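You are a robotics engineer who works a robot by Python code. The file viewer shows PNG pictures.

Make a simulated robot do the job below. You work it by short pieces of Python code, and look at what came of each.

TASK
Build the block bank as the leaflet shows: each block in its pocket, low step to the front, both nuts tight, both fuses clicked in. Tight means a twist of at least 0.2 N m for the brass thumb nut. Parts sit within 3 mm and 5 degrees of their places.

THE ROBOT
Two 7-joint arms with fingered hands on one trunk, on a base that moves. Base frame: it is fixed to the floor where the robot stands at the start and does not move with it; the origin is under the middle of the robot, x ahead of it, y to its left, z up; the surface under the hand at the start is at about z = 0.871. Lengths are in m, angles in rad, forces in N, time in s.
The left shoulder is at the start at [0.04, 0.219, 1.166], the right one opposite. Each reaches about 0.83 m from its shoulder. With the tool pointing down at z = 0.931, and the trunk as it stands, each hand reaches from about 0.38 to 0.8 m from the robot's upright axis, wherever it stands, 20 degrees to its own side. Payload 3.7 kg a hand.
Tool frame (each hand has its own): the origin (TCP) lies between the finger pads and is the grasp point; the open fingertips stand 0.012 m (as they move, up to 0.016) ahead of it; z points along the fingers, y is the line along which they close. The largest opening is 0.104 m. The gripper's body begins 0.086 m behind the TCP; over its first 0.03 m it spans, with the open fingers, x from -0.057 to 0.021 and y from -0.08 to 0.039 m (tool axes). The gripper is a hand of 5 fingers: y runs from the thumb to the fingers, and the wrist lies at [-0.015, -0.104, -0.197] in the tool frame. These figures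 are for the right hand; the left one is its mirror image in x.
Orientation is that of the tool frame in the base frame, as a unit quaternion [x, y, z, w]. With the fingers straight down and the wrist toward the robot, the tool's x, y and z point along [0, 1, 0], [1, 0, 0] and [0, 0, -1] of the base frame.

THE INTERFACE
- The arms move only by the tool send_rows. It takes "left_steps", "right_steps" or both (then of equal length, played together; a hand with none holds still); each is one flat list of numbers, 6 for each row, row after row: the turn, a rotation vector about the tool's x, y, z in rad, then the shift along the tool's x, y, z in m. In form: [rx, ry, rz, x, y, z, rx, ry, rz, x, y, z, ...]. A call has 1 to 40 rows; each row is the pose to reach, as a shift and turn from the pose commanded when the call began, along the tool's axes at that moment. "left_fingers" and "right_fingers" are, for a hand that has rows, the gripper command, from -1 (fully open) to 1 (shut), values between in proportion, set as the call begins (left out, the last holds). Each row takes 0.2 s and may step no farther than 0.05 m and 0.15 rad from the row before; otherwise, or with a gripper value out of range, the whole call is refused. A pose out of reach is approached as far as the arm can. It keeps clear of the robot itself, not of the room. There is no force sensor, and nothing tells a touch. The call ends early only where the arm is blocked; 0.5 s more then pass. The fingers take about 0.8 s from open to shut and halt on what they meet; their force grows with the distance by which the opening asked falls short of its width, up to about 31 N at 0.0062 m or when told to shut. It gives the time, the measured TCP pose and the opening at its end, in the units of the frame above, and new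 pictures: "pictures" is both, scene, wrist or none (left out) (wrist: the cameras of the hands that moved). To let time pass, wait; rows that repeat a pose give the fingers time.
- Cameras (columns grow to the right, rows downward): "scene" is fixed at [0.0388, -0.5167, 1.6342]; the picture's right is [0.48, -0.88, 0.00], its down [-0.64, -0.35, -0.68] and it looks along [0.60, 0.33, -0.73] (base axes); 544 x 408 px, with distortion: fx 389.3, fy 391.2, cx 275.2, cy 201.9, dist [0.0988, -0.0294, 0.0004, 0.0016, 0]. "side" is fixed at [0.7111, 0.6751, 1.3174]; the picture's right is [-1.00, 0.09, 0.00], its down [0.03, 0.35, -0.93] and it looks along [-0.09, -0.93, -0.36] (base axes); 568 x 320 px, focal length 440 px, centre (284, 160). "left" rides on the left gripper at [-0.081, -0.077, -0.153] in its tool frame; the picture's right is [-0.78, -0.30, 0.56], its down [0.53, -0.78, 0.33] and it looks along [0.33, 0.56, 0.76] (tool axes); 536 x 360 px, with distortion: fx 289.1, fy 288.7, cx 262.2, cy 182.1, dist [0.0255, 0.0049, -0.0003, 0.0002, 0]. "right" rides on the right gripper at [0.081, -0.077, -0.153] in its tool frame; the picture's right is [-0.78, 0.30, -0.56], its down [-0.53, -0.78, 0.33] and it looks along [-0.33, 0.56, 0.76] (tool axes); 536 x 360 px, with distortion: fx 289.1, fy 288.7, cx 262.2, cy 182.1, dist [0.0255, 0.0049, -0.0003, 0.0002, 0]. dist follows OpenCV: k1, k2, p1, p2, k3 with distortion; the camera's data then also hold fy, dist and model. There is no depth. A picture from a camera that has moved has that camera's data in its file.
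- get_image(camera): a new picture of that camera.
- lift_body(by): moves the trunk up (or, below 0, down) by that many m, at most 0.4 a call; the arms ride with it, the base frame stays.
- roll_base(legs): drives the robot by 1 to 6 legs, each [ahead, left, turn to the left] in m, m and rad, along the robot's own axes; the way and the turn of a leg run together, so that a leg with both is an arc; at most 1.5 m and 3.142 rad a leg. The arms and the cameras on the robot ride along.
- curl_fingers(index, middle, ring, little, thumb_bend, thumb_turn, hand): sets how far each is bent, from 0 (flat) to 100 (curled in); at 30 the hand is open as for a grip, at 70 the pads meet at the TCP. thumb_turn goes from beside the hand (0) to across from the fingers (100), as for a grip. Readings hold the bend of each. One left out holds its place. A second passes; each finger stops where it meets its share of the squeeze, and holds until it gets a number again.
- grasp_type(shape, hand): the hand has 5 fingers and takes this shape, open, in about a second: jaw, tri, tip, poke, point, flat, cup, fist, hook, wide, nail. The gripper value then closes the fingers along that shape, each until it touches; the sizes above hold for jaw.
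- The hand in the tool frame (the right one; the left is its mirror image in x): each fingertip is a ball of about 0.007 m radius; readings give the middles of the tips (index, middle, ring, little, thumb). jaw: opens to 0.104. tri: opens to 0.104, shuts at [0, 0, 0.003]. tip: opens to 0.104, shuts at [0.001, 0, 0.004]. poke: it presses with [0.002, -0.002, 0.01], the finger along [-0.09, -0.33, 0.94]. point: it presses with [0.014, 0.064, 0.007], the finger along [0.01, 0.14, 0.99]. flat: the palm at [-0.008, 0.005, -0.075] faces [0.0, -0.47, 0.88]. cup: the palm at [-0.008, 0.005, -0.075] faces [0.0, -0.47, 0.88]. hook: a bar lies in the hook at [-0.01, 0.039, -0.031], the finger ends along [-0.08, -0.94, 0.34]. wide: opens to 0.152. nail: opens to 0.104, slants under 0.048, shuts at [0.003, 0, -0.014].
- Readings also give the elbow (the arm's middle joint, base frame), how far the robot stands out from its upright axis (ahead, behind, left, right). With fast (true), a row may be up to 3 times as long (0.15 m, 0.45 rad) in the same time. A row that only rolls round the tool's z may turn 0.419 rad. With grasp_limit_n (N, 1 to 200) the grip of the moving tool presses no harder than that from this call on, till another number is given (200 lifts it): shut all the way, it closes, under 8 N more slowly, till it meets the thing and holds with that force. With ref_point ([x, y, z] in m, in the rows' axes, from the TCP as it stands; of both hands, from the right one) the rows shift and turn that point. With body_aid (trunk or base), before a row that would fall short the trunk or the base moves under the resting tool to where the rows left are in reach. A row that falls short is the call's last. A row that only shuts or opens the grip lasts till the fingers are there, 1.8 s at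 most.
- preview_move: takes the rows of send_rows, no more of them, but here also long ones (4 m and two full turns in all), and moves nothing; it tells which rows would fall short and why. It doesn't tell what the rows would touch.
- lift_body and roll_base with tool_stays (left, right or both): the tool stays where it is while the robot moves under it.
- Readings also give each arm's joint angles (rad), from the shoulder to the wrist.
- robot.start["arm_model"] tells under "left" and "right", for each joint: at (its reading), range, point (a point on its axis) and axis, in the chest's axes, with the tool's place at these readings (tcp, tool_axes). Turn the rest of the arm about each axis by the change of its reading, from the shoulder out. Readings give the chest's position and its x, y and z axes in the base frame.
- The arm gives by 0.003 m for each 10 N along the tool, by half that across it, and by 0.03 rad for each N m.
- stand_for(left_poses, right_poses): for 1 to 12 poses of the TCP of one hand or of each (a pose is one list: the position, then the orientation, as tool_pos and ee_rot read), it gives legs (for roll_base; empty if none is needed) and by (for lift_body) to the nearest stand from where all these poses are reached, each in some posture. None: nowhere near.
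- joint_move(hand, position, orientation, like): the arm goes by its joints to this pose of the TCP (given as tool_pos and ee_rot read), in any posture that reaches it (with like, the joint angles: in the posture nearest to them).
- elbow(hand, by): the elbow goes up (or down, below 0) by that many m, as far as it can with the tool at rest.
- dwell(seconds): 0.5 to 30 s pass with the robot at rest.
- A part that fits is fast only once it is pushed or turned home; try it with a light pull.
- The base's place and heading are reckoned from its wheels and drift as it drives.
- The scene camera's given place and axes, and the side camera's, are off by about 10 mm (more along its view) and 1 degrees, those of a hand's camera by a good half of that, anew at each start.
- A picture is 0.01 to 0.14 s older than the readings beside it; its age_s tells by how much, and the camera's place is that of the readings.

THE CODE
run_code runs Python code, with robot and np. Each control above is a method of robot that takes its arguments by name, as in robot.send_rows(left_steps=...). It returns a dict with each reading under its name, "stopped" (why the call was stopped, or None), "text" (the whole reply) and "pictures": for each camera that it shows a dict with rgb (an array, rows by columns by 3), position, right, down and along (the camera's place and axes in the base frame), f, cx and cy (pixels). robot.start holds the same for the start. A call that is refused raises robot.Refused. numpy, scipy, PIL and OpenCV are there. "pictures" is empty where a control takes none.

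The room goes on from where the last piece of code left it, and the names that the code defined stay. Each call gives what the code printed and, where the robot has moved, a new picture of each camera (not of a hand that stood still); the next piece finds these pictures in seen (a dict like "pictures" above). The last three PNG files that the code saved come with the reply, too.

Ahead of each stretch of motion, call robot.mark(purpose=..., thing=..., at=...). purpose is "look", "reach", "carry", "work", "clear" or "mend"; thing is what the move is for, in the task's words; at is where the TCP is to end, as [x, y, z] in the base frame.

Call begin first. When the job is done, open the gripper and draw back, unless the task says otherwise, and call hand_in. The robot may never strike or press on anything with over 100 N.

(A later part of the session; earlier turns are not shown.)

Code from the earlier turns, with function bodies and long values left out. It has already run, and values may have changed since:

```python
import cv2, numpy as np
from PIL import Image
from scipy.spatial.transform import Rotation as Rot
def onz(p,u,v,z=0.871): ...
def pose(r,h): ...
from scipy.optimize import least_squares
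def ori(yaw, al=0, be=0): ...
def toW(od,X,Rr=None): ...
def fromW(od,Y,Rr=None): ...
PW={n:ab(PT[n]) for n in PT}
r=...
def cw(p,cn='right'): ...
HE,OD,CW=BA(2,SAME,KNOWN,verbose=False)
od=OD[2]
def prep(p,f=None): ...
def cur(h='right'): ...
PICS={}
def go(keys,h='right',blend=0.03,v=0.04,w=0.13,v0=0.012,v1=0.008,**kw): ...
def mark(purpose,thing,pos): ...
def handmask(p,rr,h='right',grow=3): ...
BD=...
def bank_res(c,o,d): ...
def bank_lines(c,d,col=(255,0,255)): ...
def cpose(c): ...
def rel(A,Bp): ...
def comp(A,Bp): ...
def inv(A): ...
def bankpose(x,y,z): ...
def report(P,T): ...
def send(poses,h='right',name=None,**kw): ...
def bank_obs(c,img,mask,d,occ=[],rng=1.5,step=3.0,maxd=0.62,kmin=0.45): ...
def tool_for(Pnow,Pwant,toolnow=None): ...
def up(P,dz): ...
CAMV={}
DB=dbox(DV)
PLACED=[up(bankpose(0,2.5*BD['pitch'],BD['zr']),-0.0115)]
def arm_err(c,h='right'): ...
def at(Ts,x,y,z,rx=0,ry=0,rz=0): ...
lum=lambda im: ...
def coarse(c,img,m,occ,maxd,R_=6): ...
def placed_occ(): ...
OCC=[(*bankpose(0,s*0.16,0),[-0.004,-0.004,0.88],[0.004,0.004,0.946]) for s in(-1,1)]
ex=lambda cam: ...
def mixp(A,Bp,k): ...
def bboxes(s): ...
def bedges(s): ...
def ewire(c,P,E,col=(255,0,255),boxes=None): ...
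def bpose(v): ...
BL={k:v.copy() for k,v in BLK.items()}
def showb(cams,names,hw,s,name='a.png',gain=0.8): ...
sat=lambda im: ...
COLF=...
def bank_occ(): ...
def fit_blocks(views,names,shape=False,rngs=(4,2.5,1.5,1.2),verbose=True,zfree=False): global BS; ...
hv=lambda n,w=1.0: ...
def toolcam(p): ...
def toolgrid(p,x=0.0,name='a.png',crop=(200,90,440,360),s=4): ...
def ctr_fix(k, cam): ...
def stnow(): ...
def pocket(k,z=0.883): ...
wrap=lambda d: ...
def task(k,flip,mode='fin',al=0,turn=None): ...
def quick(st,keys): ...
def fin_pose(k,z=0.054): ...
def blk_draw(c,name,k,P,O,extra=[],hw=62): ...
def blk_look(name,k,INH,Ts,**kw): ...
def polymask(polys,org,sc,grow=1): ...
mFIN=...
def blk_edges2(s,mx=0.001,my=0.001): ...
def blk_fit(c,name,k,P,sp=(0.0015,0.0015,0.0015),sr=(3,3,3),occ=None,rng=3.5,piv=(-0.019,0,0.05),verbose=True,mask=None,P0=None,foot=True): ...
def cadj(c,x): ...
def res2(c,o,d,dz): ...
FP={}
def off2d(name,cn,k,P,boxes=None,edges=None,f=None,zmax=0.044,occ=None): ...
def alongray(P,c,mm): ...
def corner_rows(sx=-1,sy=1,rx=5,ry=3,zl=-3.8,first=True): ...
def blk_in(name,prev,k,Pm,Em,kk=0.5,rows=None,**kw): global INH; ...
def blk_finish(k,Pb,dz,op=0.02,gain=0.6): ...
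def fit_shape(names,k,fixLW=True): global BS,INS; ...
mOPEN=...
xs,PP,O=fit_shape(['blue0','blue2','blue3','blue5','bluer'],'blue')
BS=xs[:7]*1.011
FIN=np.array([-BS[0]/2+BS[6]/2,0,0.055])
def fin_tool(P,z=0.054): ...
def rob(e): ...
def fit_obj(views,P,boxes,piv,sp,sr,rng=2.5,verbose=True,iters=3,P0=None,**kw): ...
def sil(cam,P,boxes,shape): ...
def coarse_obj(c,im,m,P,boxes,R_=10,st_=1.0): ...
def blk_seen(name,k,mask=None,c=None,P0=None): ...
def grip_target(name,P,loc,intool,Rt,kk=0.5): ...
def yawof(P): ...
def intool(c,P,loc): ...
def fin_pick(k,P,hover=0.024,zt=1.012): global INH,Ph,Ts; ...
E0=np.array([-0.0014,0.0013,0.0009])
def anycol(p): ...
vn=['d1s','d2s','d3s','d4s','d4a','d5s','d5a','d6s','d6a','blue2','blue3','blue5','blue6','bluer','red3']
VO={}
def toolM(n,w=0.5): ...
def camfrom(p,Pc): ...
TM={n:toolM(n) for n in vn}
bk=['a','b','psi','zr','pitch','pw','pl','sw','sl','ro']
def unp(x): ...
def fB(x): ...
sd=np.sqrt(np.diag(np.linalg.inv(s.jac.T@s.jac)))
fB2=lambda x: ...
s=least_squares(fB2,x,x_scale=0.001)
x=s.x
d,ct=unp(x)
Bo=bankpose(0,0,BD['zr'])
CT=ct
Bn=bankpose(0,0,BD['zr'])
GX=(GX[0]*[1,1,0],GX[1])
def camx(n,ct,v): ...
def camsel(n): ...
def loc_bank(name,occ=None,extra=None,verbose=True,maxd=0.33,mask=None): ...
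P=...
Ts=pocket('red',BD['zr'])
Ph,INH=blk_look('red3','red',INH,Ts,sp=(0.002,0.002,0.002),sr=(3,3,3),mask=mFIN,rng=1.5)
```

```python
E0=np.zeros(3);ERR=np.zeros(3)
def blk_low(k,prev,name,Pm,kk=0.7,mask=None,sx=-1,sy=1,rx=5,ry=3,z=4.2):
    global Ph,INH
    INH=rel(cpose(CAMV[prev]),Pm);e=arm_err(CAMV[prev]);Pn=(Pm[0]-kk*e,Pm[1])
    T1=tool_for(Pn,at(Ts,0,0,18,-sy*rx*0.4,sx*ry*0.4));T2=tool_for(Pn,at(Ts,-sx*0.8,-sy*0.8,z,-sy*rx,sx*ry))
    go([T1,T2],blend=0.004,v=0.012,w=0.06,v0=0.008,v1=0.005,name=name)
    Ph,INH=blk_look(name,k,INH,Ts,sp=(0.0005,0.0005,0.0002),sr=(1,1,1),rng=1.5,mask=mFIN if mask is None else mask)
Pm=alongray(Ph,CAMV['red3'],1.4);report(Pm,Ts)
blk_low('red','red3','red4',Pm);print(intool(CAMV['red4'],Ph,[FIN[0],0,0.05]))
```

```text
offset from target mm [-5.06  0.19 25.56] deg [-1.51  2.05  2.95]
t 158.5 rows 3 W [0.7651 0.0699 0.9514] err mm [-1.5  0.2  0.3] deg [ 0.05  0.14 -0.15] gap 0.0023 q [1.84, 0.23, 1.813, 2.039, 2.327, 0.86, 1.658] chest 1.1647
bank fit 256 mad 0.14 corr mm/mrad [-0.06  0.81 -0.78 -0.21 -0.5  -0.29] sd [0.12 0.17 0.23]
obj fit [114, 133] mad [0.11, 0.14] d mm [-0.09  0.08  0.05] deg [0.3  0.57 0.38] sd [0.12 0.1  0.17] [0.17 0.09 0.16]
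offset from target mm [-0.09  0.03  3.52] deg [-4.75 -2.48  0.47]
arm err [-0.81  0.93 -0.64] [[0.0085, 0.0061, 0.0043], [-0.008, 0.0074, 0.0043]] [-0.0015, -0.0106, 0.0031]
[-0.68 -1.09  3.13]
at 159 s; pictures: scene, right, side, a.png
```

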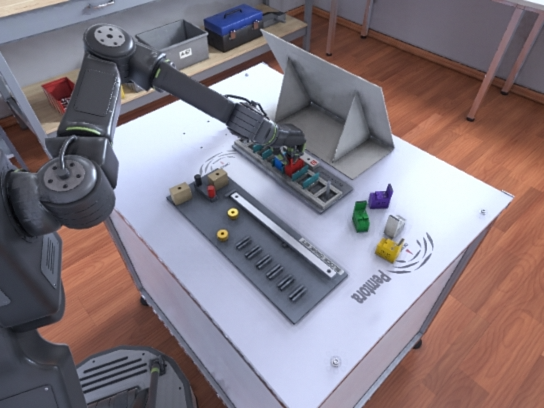

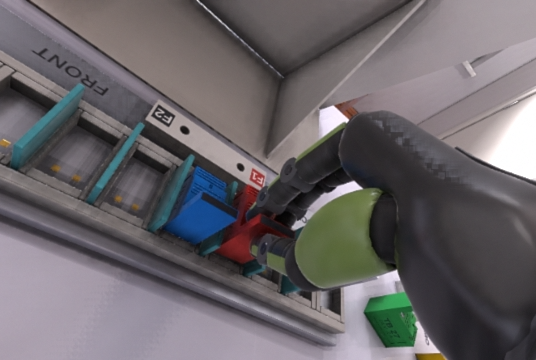

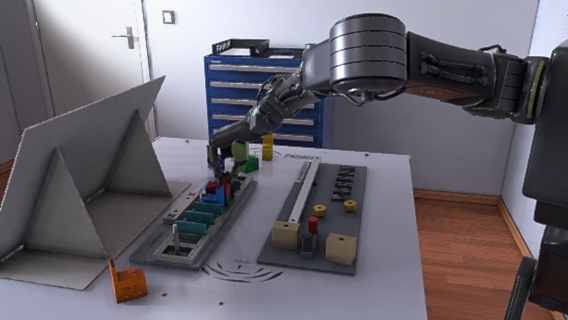

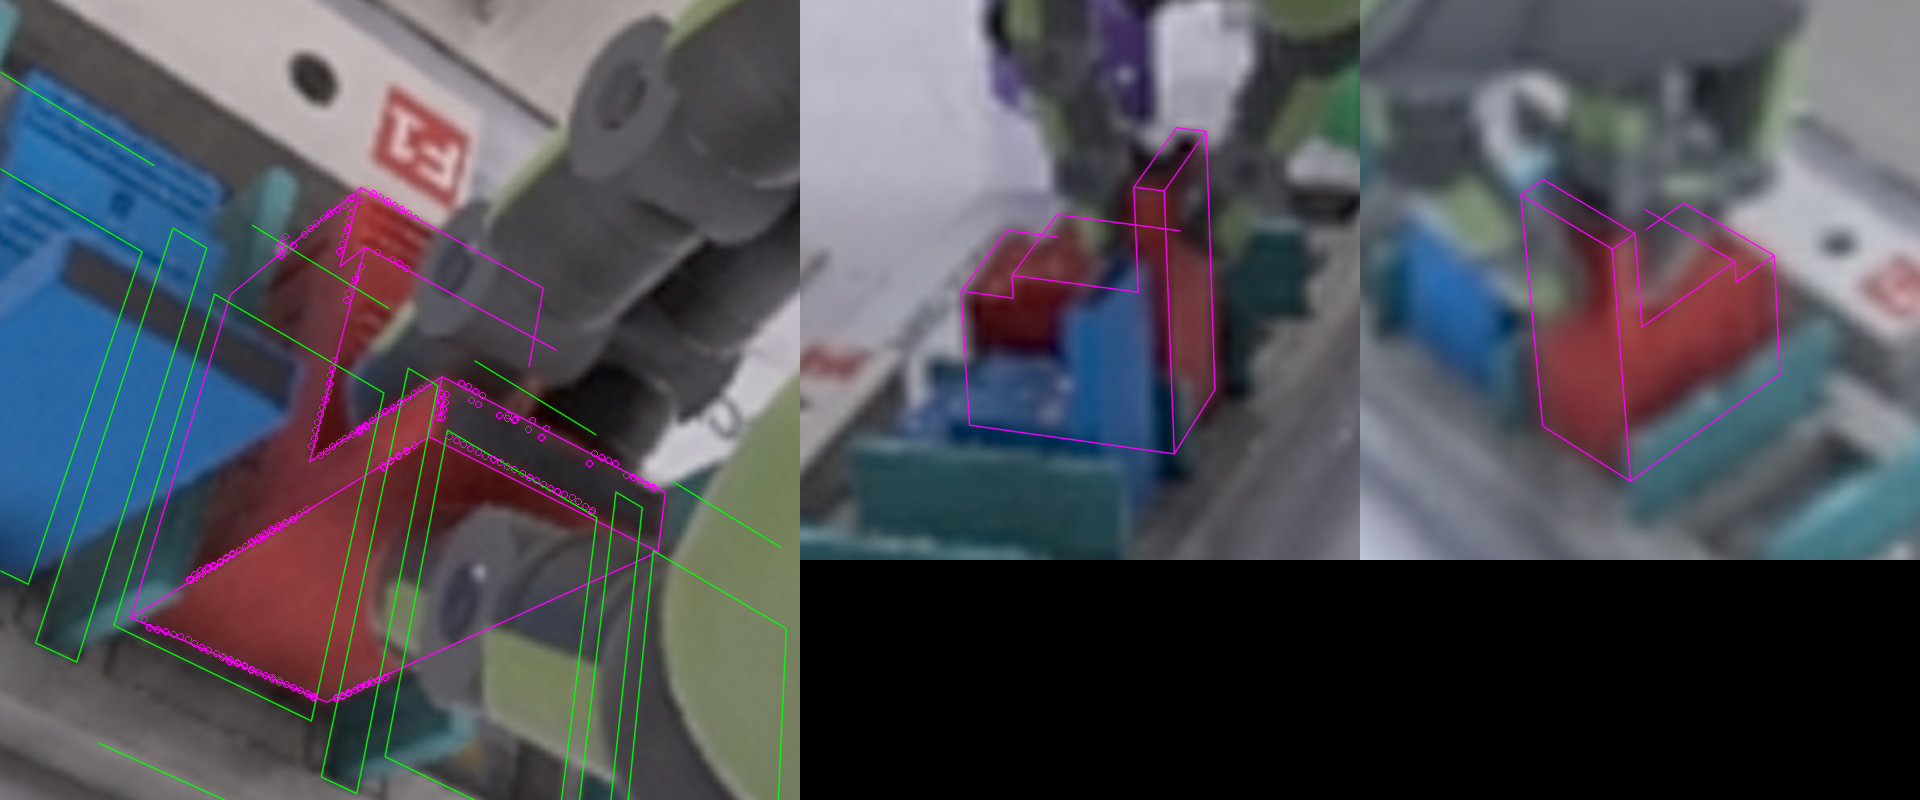

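```python
Pb,I2=blk_in('red5','red4','red',Ph,E0,mask=mFIN)
```

```text
t 160.4 rows 6 W [0.7688 0.0683 0.9439] err mm [ 0.9  1.6 -0.5] deg [-0.    0.07 -0.08] gap 0.0023 q [1.873, 0.298, 1.827, 2.0, 2.278, 0.895, 1.688] chest 1.1647
bank fit 221 mad 0.13 corr mm/mrad [-0.22  1.79 -0.84 -1.36  0.37  1.73] sd [0.12 0.19 0.24]
obj fit [88, 93] mad [0.12, 0.17] d mm [-0.16  0.05  0.31] deg [-1.04  0.7  -0.1 ] sd [0.27 0.2  0.4 ] [0.27 0.2  0.21]
offset from target mm [-0.54  1.57 -4.52] deg [-1.63  0.41  0.04]
arm err [ 0.24  2.58 -1.08] [[0.0085, 0.0061, 0.0043], [-0.008, 0.0074, 0.0043]] [-0.0015, -0.0106, 0.0031]
at 160 s; pictures: scene, right, side, a.png
```

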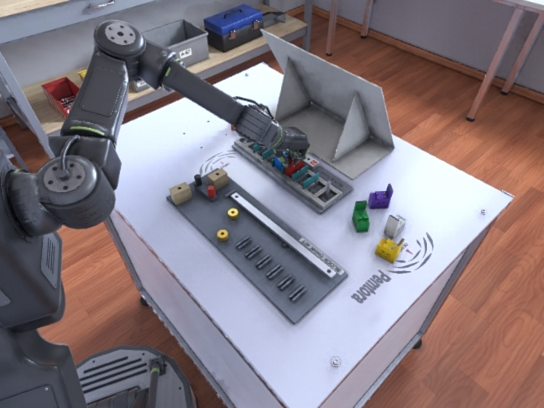

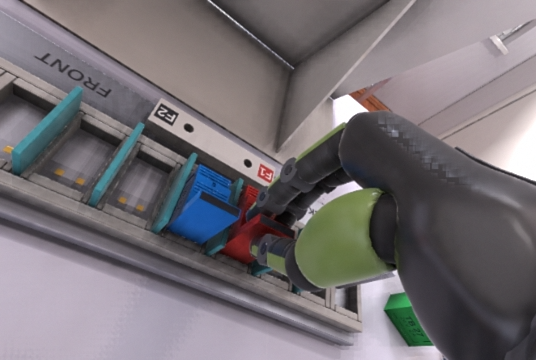

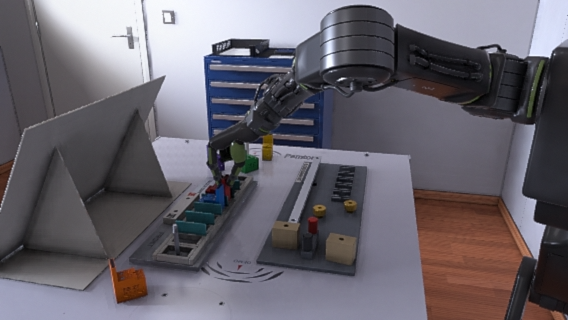

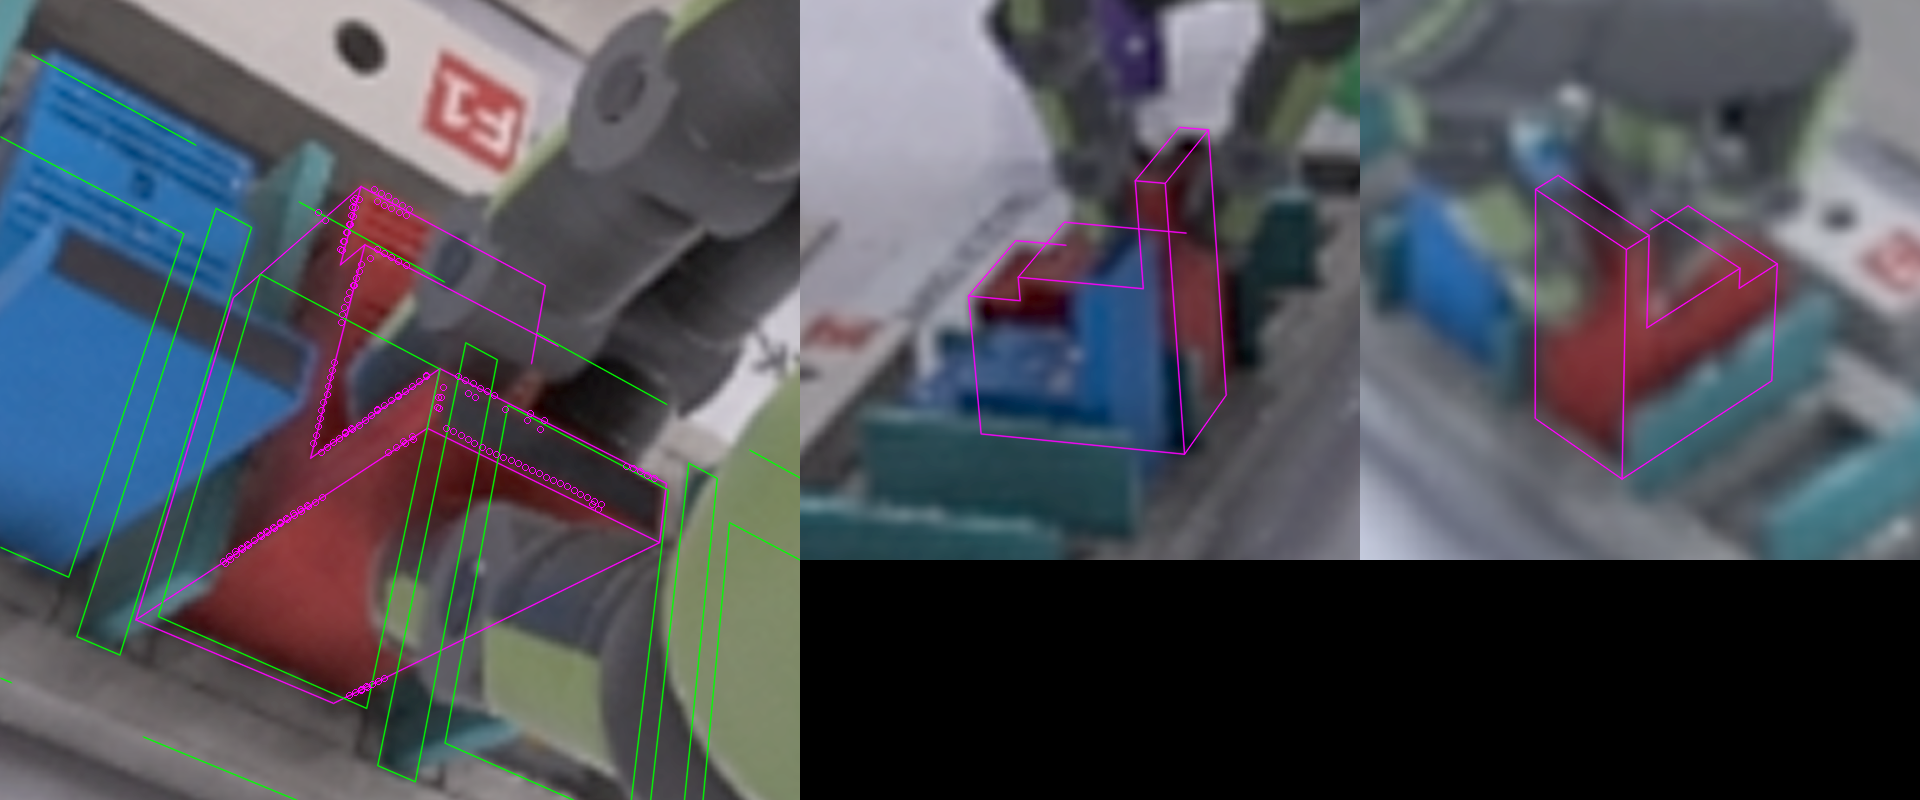

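```python
blk_finish('red',Pb,0.0062)
G=fin_tool(bpose(BL['white']));p0,R0_=cur()
mark('reach','white block',G[0])
keys=[((p0[0],p0[1],0.982),R0_),(np.r_[G[0][:2],0.978],G[1]),up(G,0.028)]
go(keys,blend=0.025,v0=0.012,v1=0.008,name='white0')
P=blk_seen('white0','white',mask=mOPEN)
```

```text
t 161.2 rows 2 W [0.7677 0.0666 0.9378] err mm [-0.6  0.8 -0.4] deg [ 0.09 -0.01 -0.07] gap 0.0023 q [1.859, 0.305, 1.838, 1.998, 2.299, 0.899, 1.677] chest 1.1647
t 162.5 rows 1 W [0.7678 0.0665 0.9377] err mm [-0.4  0.8 -0.5] deg [ 0.09 -0.01 -0.07] gap 0.0204 q [1.859, 0.305, 1.838, 1.998, 2.299, 0.899, 1.677] chest 1.1647
t 165.3 rows 12 W [ 0.8129 -0.2285  0.9517] err mm [ 1.1  3.1 -1.3] deg [ 0.07  0.09 -0.  ] gap 0.0205 q [2.087, 1.215, 1.422, 1.166, 1.932, 1.164, 1.717] chest 1.1649
obj fit [121, 121] mad [0.2, 0.2] d mm [-12.25   4.7    3.27] deg [-0.07  0.44  1.26] sd [0.29 0.19 0.58] [0.13 0.17 0.22]
offset from target mm [-12.25   4.7    3.27] deg [-0.07  0.44  1.26]
arm err [ 0.56  1.54 -0.65]
at 165 s; pictures: scene, right, side, a.png
```

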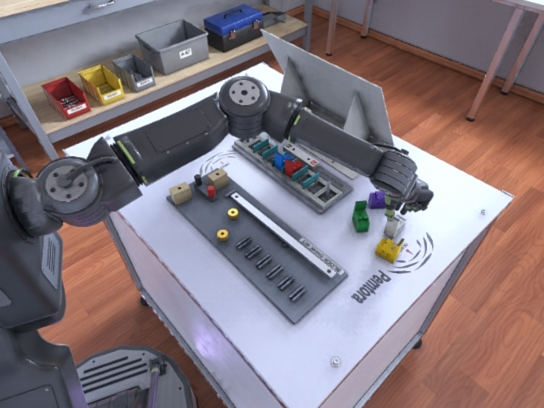

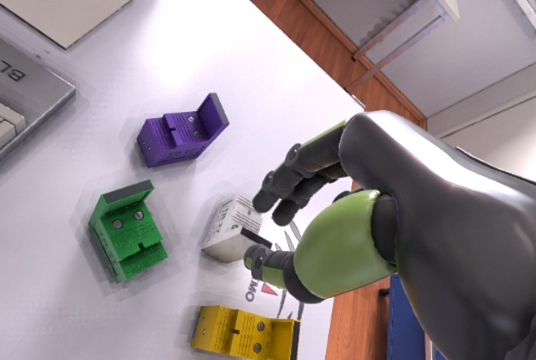

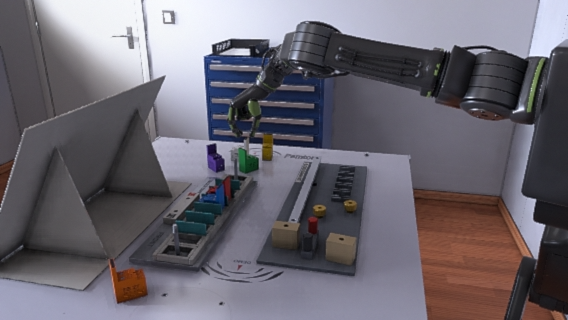

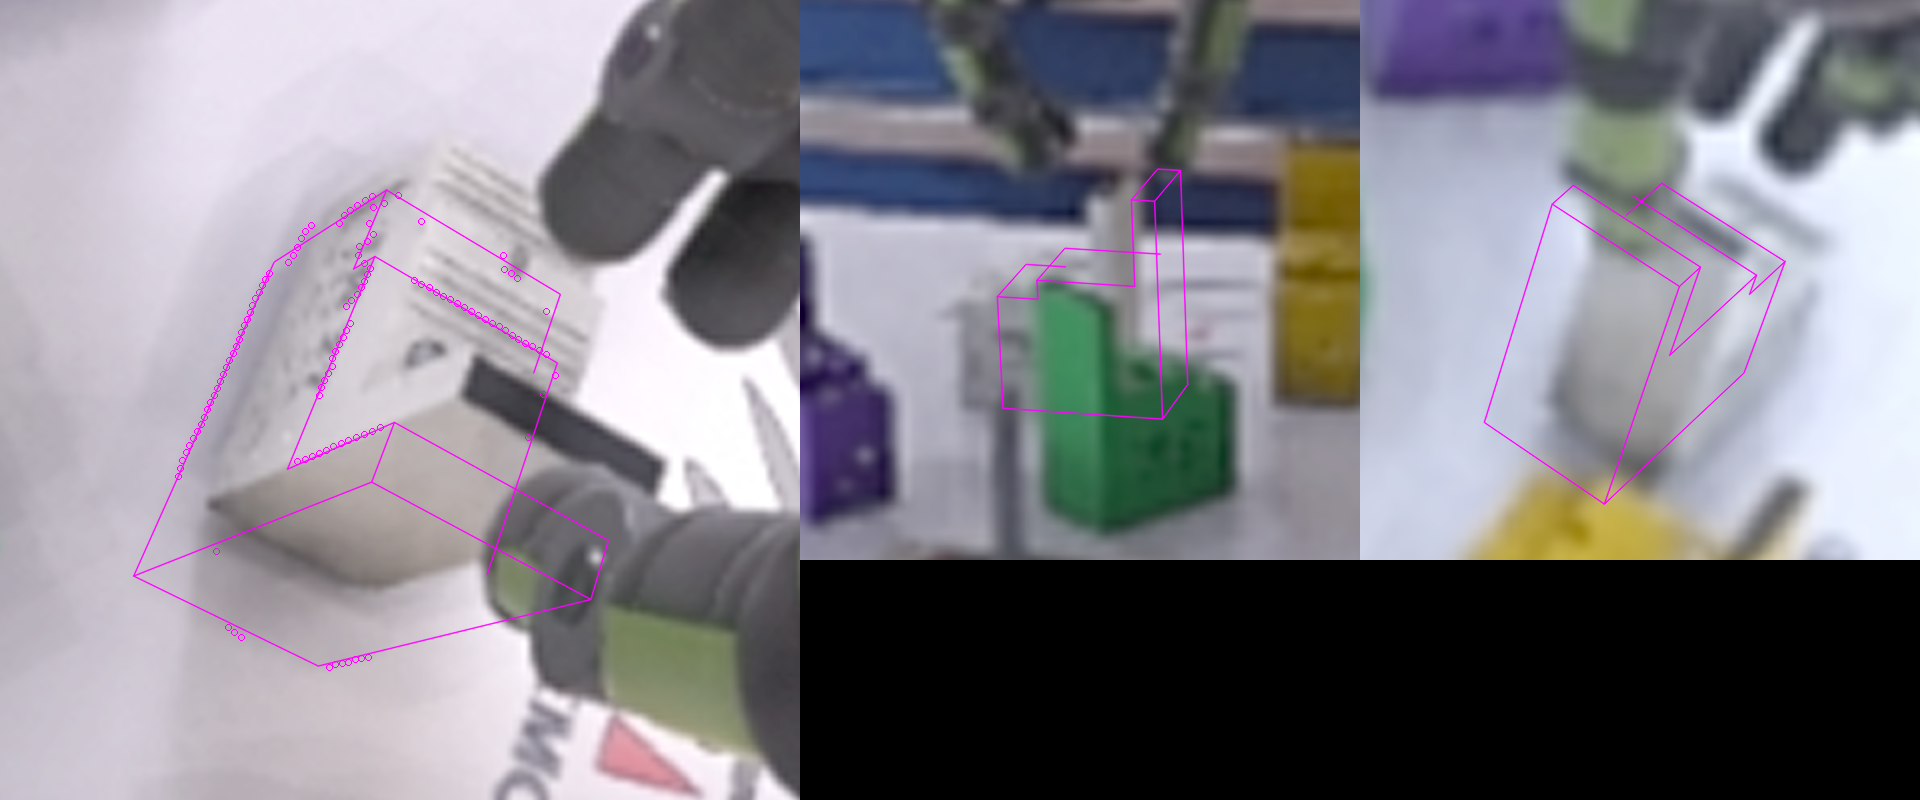

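```python
COLF['white']=lambda im:(im[...,1]-im[...,2])*3
ims=[]
for k in['green','purple','yellow','white']:
    P=blk_seen('white0',k,mask=mOPEN);ims.append(np.array(Image.open('a.png'))[:,:800]);BL[k]=np.r_[P[0][:2],np.radians(yawof(P))];print(k,BL[k][:2],yawof(P))
Image.fromarray(np.vstack([np.hstack(ims[:2]),np.hstack(ims[2:])])).resize((1300,1300)).save('a.png')
```

```text
obj fit [362, 330] mad [0.2, 0.26] d mm [ 1.88 -0.49  2.15] deg [-0.25 -0.4  -0.45] sd [0.07 0.07 0.21] [0.09 0.1  0.09]
offset from target mm [ 1.88 -0.49  2.15] deg [-0.25 -0.4  -0.45]
arm err [ 0.56  1.54 -0.65]
green [ 0.785  -0.1646] -125.82362428943749
obj fit [306, 129] mad [0.18, 0.32] d mm [0.51 2.13 1.98] deg [ 0.   -0.46  1.61] sd [0.14 0.13 0.27] [0.12 0.14 0.17]
offset from target mm [0.51 2.13 1.98] deg [ 0.   -0.46  1.61]
arm err [ 0.56  1.54 -0.65]
purple [ 0.8725 -0.1545] 139.35242749154943
obj fit [268, 253] mad [0.21, 0.23] d mm [0.73 1.15 3.78] deg [ 0.04 -0.13 -0.15] sd [0.12 0.09 0.2 ] [0.14 0.13 0.14]
offset from target mm [0.73 1.15 3.78] deg [ 0.04 -0.13 -0.15]
arm err [ 0.56  1.54 -0.65]
yellow [ 0.7592 -0.261 ] 97.83938335055021
obj fit [151, 54] mad [0.24, 0.36] d mm [-3.17 -0.52 -0.05] deg [ 0.33 -0.53  3.79] sd [0.22 0.17 0.48] [0.15 0.12 0.23]
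offset from target mm [-3.17 -0.52 -0.05] deg [ 0.33 -0.53  3.79]
arm err [ 0.56  1.54 -0.65]
white [ 0.8272 -0.2322] 3.434980581400613
at 165 s; pictures: a.png
```

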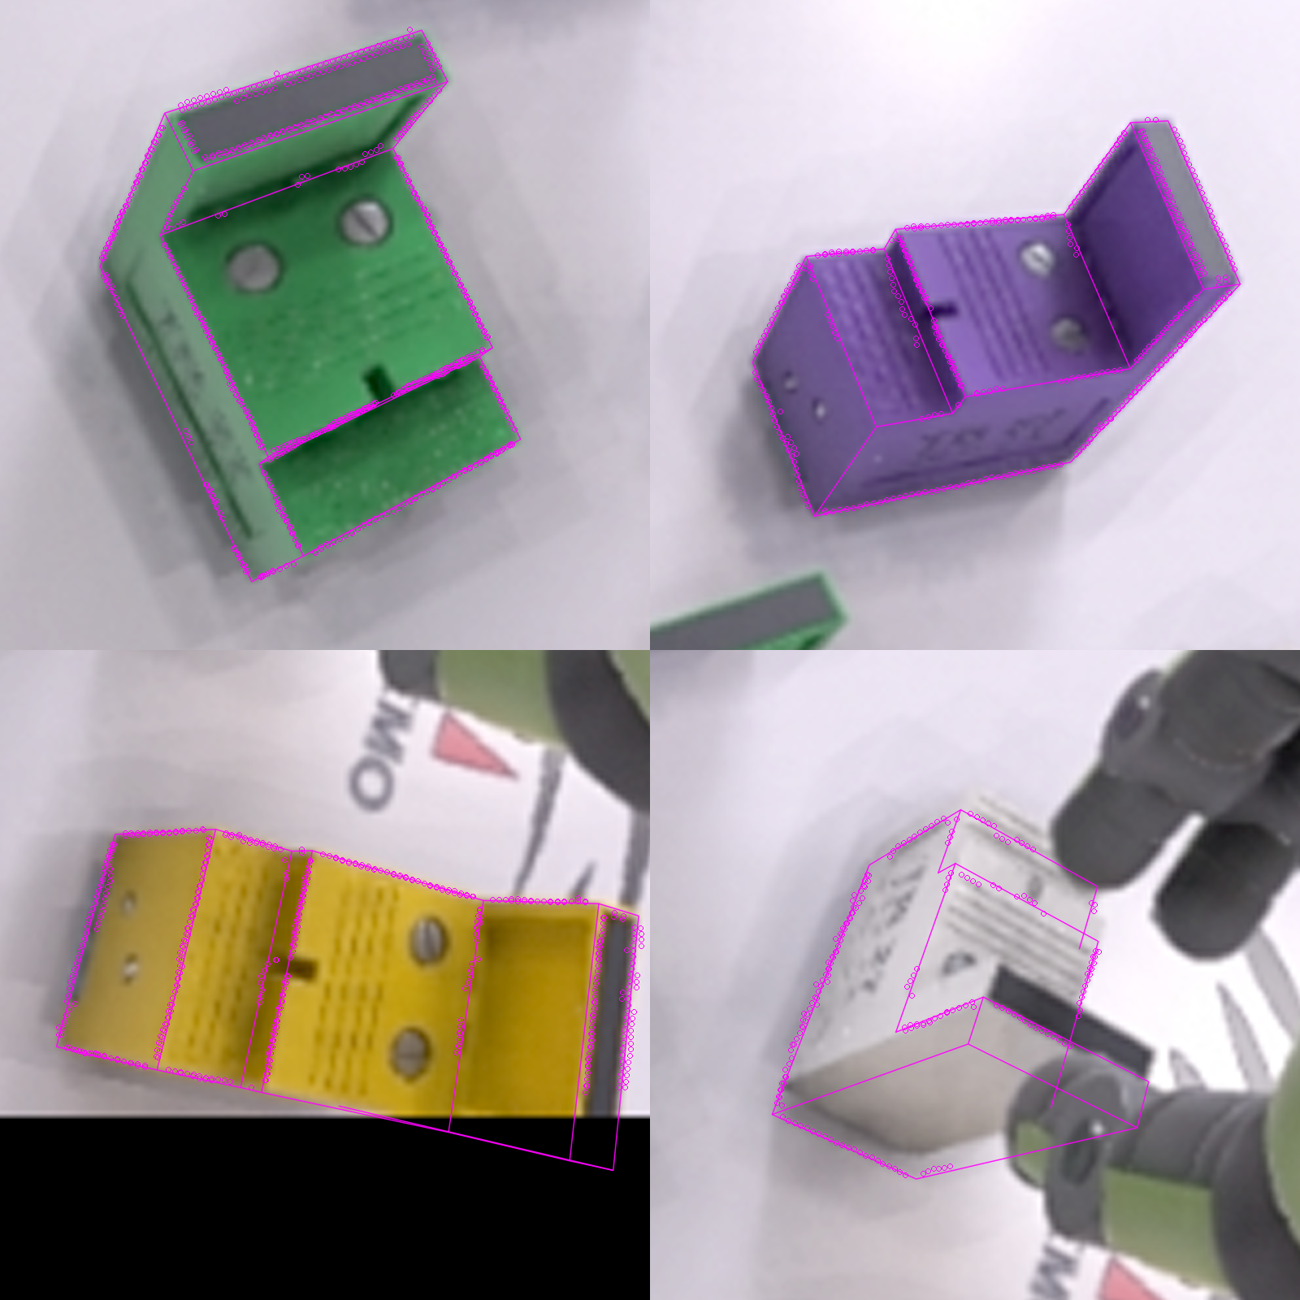

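```python
def label_start(name,c,P,uv,z=None):
    """shift P so that the middle of the fin's dark top lies on the pixel uv"""
    X=P[0]+P[1].apply([FIN[0],0,BS[4]]);Y=onz(c,*uv,X[2]);return (P[0]+Y-X,P[1])
def darkblob(p,u,v,hw=22,thr=None):
    g=lum(p['rgb'].astype(float));m=(g<(thr or 75)).astype(np.uint8)*(1-mOPEN);n,lab=cv2.connectedComponents(m)
    yy,xx=np.nonzero(lab==lab[v,u]);return xx.mean(),yy.mean(),len(xx)
c=CAMV['white0'];print(darkblob(c,256,237))
P0=label_start('white0',c,up(bpose(np.r_[BL['white'][:2],0.0]),0.002),(256.5,236.5))
P,O=blk_fit(c,'white0','white',P0,sp=(0.003,0.003,0.0007),sr=(0.2,0.2,3),piv=(0,0,0),rng=1.5,occ=[],mask=mOPEN);blk_draw(c,'white0','white',P,O);print(P[0],yawof(P))
```

```text
(np.float64(252.22784810126583), np.float64(235.77215189873417), 158)
obj fit [225, 130] mad [0.12, 0.26] d mm [-1.45  0.89 -0.27] deg [0.06 0.13 1.69] sd [0.16 0.14 0.37] [0.12 0.09 0.14]
[ 0.8307 -0.2314  0.8727] 1.6903394310810218
at 165 s; pictures: a.png
```

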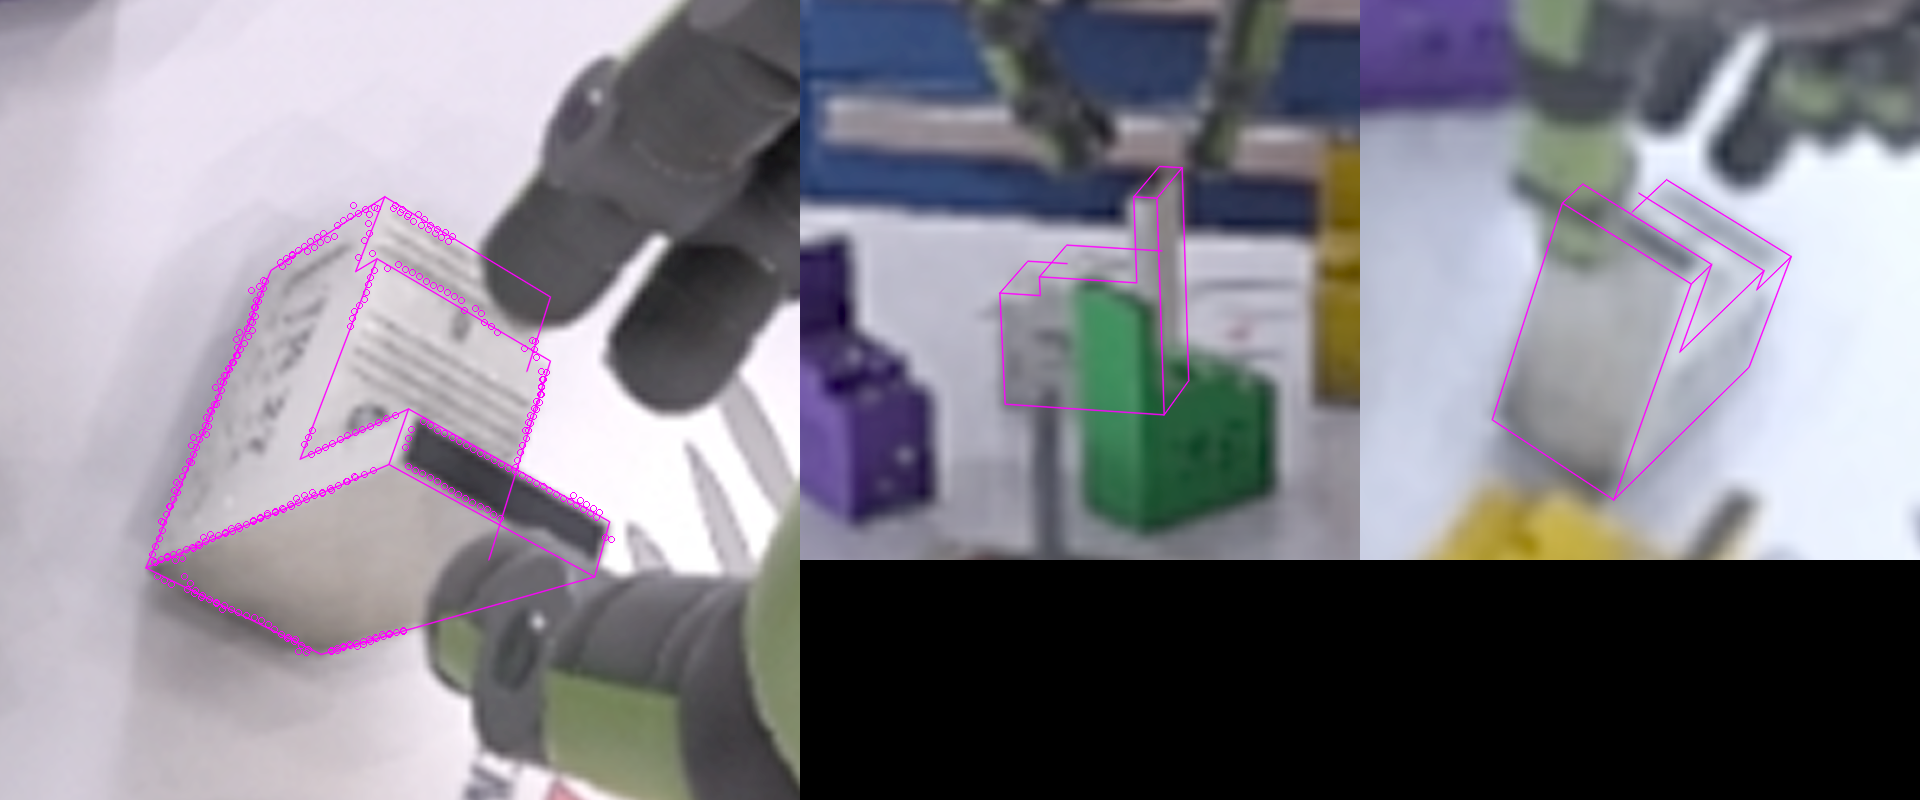

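```python
def blk_look(name,k,INH,Ts,bmask=None,**kw):
    p=PICS[name]['right'];c0=camsel(name);ex=cv2.dilate(sil(c0,comp(cpose(c0),INH),bboxes(BS),(360,536)),np.ones((13,13),np.uint8))
    c=loc_bank(name,extra=ex,mask=bmask);CAMV[name]=c
    P,O=blk_fit(c,name,k,comp(cpose(c),INH),**kw);report(P,Ts);print('arm err',np.round(arm_err(c)*1000,2),r['right_fingertips'][:2],r['right_fingertips'][4])
    blk_draw(c,name,k,P,O,bank_lines(c,BD,(0,255,0)));return P,rel(cpose(c),P)
def grip_target(name,P,loc,intool,Rt,kk=0.5):
    Tn=comp(cpose(CAMV[name]),inv(CT));X=P[0]+P[1].apply(loc);pos=X-Rt.apply(intool);e=Tn[0]-cur()[0]
    return (pos-e*(1-kk),Rt)
def fin_pick(k,P,hover=0.026,zt=1.012):
    global INH,Ts,Ph
    G=grip_target(k+'0',P,[FIN[0],0,0.05],[0.001,-0.001,0.004],ori(yawof(P)))
    mark('reach',k+' block',G[0])
    go([up(G,0.016),G],blend=0.006,v=0.015,v0=0.01,v1=0.007,name=k+'1')
    c=camsel(k+'1');P1,O=blk_fit(c,k+'1',k,P,sp=(0.003,0.003,0.001),sr=(0.3,0.3,1),piv=(0,0,0),mask=mOPEN,occ=[],rng=2.5);it=intool(c,P1,[FIN[0],0,0.05]);print('fin in tool',it)
    if abs(it[0]-1)>4 or abs(it[1]+1)>4:blk_draw(c,k+'1',k,P1,O);raise RuntimeError('off')
    send([cur()],fing=1,limit=10,name=k+'2');print(r['right_fingertips'])
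    I_=comp(CT,rel(cpose(c),P1));I_=(I_[0]+[0,-0.0008-it[1]/1000,-0.0004],I_[1])
    pv=np.array([FIN[0],0,0.05]);I_=comp(comp(comp(I_,(pv,Rot.identity())),(np.zeros(3),Rot.from_rotvec(np.radians([-1.3,4.3,2.5])))),(-pv,Rot.identity()))
    INH=comp(inv(CT),I_);Ts=pocket(k,BD['zr'])
    T=comp(up(Ts,hover),inv(I_));p0,R0_=cur()
    mark('carry',k+' block',T[0]-[0,0,hover+0.011])
    go([(np.r_[p0[:2],zt],R0_),(np.r_[T[0][:2],zt],T[1]),T],blend=0.025,v0=0.008,v1=0.007,name=k+'3')
    Ph,INH=blk_look(k+'3',k,INH,Ts,sp=(0.0015,0.0015,0.0008),sr=(3,3,3),mask=mFIN);print('fin in tool',intool(CAMV[k+'3'],Ph,[FIN[0],0,0.05]))
fin_pick('white',P)
```

```text
t 166.4 rows 3 W [ 0.8109 -0.2336  0.9267] err mm [-1.1  0.1 -0.4] deg [-0.09  0.07 -0.33] gap 0.0205 q [2.093, 1.262, 1.484, 1.127, 1.92, 1.127, 1.66] chest 1.1649
obj fit [211, 140] mad [0.09, 0.31] d mm [ 1.    0.76 -0.66] deg [ 0.36 -0.05  0.1 ] sd [0.19 0.13 0.38] [0.12 0.1  0.12]
fin in tool [2.09 0.82 4.81]
t 167.9 rows 1 W [ 0.8111 -0.2334  0.9268] err mm [-1.   0.4 -0.3] deg [-0.09  0.07 -0.33] gap 0.0041 q [2.093, 1.26, 1.484, 1.129, 1.92, 1.127, 1.66] chest 1.1649
[[0.0095, 0.0062, 0.0037], [-0.0076, 0.0066, 0.0024], [-0.0249, -0.0071, -0.0599], [-0.0361, -0.0074, -0.0652], [0.0007, -0.0119, 0.0019]]
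t 170.8 rows 12 W [0.7684 0.0237 0.9758] err mm [1.  0.  0.6] deg [-0.12  0.1   0.14] gap 0.0037 q [1.869, 0.393, 1.663, 1.969, 2.143, 1.068, 1.719] chest 1.1652
bank fit 154 mad 0.13 corr mm/mrad [ 0.04 -0.82 -1.12 -0.93  0.06  0.95] sd [0.18 0.25 0.32]
obj fit [226, 29] mad [0.14, 0.46] d mm [-0.66 -0.15  1.44] deg [ 0.61  0.72 -0.07] sd [0.24 0.19 0.39] [0.14 0.12 0.16]
offset from target mm [-0.79 -0.51 26.36] deg [0.5  0.77 0.06]
arm err [ 0.55 -0.82 -0.82] [[0.0095, 0.0062, 0.0037], [-0.0076, 0.0066, 0.0024]] [0.0007, -0.0097, 0.0012]
fin in tool [ 1.94 -1.35  2.91]
at 171 s; pictures: scene, right, side, a.png
```

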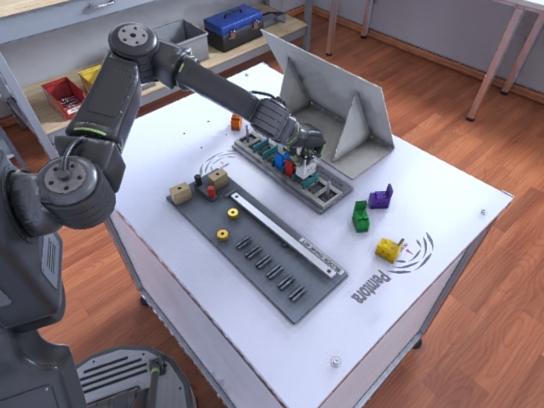

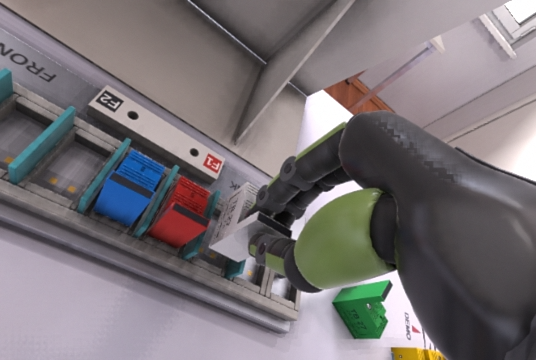

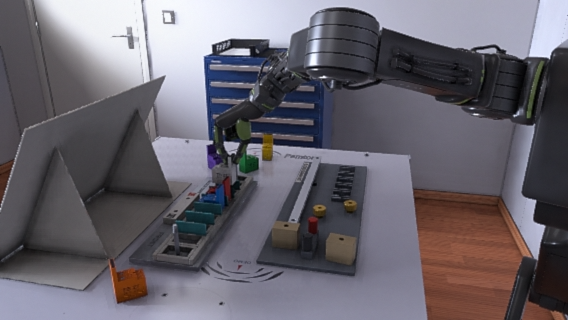

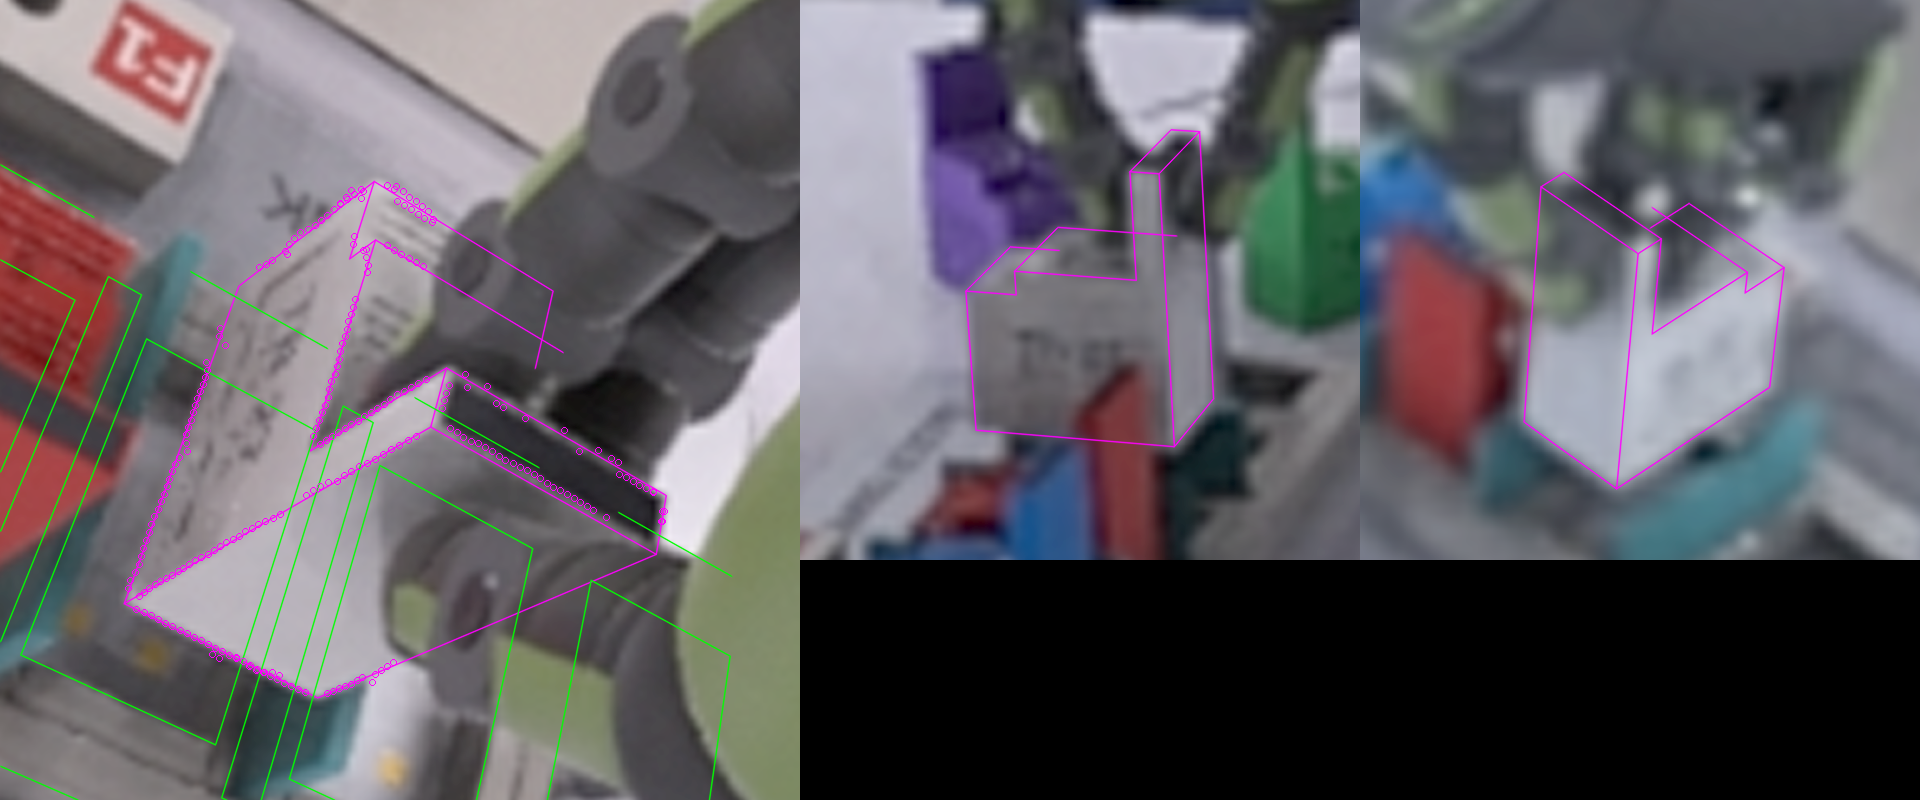

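```python
Pm=alongray(Ph,CAMV['white3'],0.7);report(Pm,Ts)
blk_low('white','white3','white4',Pm);print(intool(CAMV['white4'],Ph,[FIN[0],0,0.05]))
```

```text
offset from target mm [-0.34 -0.85 25.66] deg [0.5  0.77 0.06]
t 171.8 rows 3 W [0.7658 0.0276 0.9523] err mm [ 0.3 -0.7  0.5] deg [ 0.04  0.17 -0.02] gap 0.0037 q [1.763, 0.326, 1.747, 2.033, 2.34, 1.004, 1.611] chest 1.1652
bank fit 168 mad 0.12 corr mm/mrad [-0.34 -0.01 -1.11 -0.75 -0.29  2.82] sd [0.17 0.15 0.35]
obj fit [184, 15] mad [0.14, 0.44] d mm [-0.12  0.05  0.17] deg [ 0.29  0.31 -0.06] sd [0.13 0.11 0.18] [0.2  0.11 0.16]
offset from target mm [ 0.06 -0.51  3.58] deg [-4.61 -2.69 -0.03]
arm err [-0.17 -0.38 -0.84] [[0.0095, 0.0062, 0.0037], [-0.0076, 0.0066, 0.0024]] [0.0007, -0.0097, 0.0012]
[ 1.67 -1.05  3.46]
at 172 s; pictures: scene, right, side, a.png
```

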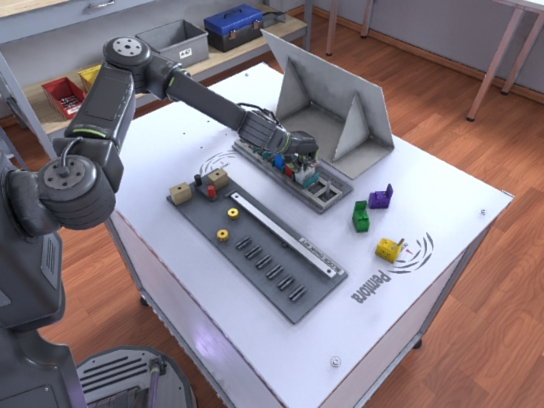

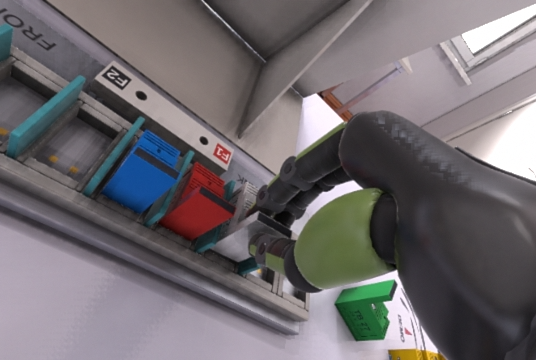

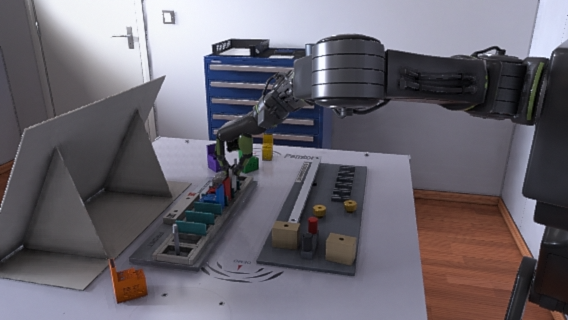

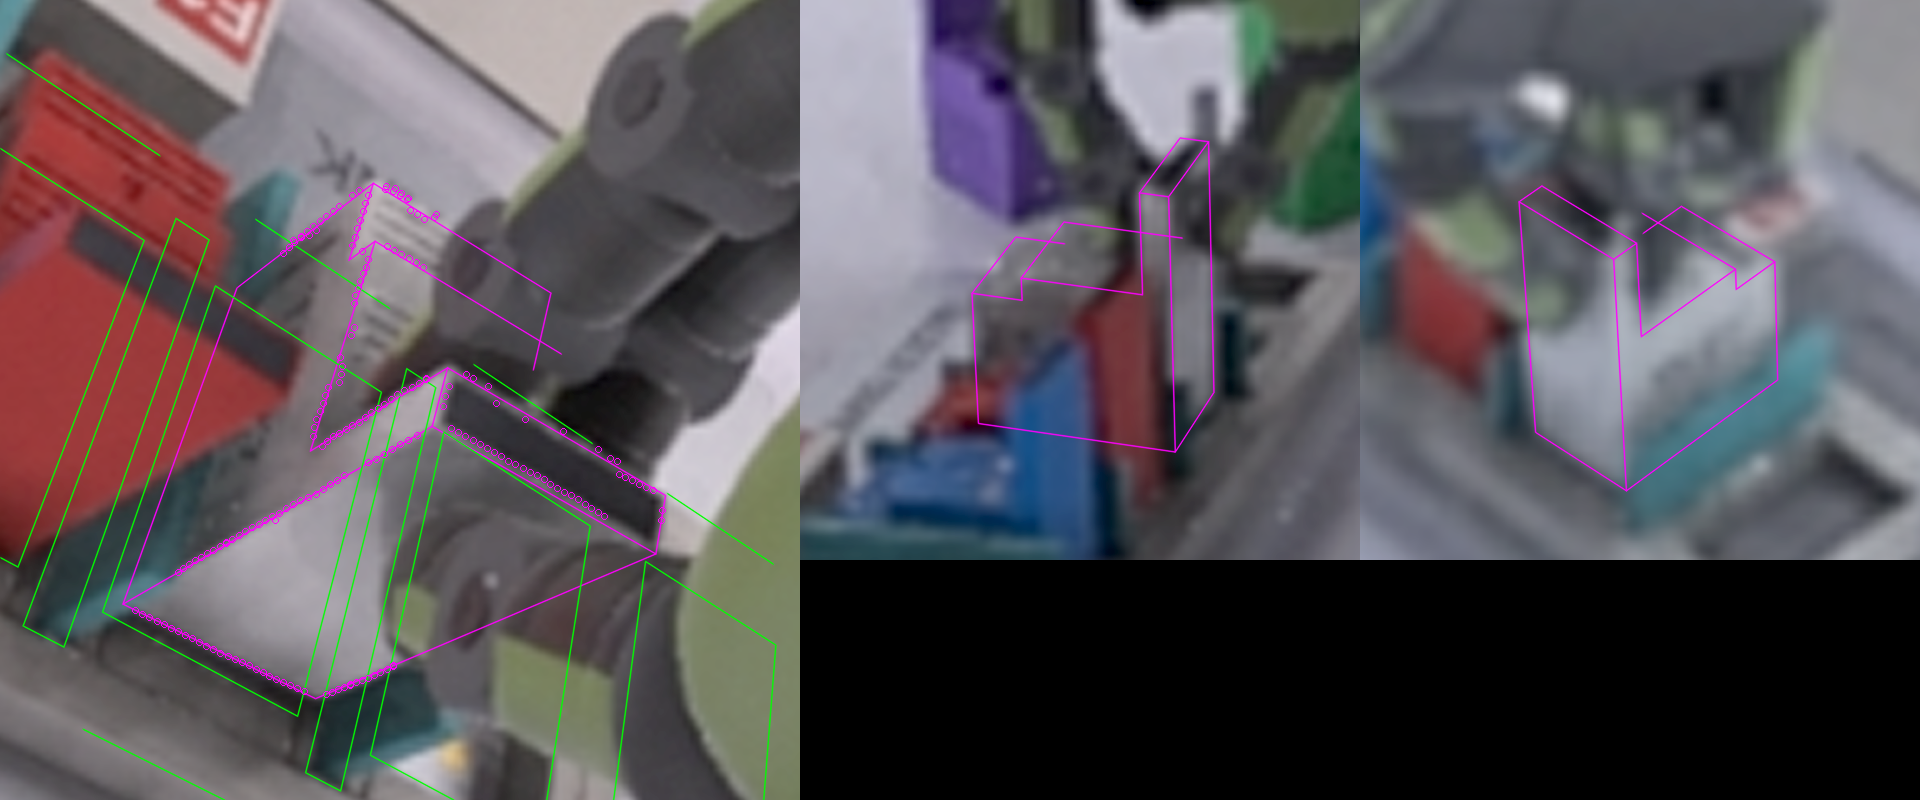

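```python
Pb,I2=blk_in('white5','white4','white',Ph,E0,mask=mFIN)
```

```text
t 173.8 rows 6 W [0.7687 0.0251 0.9451] err mm [ 1.6 -0.1  0.2] deg [ 0.23 -0.04  0.12] gap 0.0037 q [1.799, 0.393, 1.752, 1.984, 2.278, 1.04, 1.648] chest 1.1652
bank fit 166 mad 0.14 corr mm/mrad [-0.2   0.51  0.17  0.14  0.18  1.56] sd [0.16 0.2  0.33]
obj fit [151, 20] mad [0.16, 0.27] d mm [-0.32  0.23  0.34] deg [-1.09  0.11 -0.11] sd [0.27 0.2  0.37] [0.27 0.17 0.2 ]
offset from target mm [-0.06  0.41 -2.75] deg [-1.45 -0.25 -0.12]
arm err [0.61 0.48 0.28] [[0.0095, 0.0062, 0.0037], [-0.0076, 0.0066, 0.0024]] [0.0007, -0.0097, 0.0012]
at 174 s; pictures: scene, right, side, a.png
```

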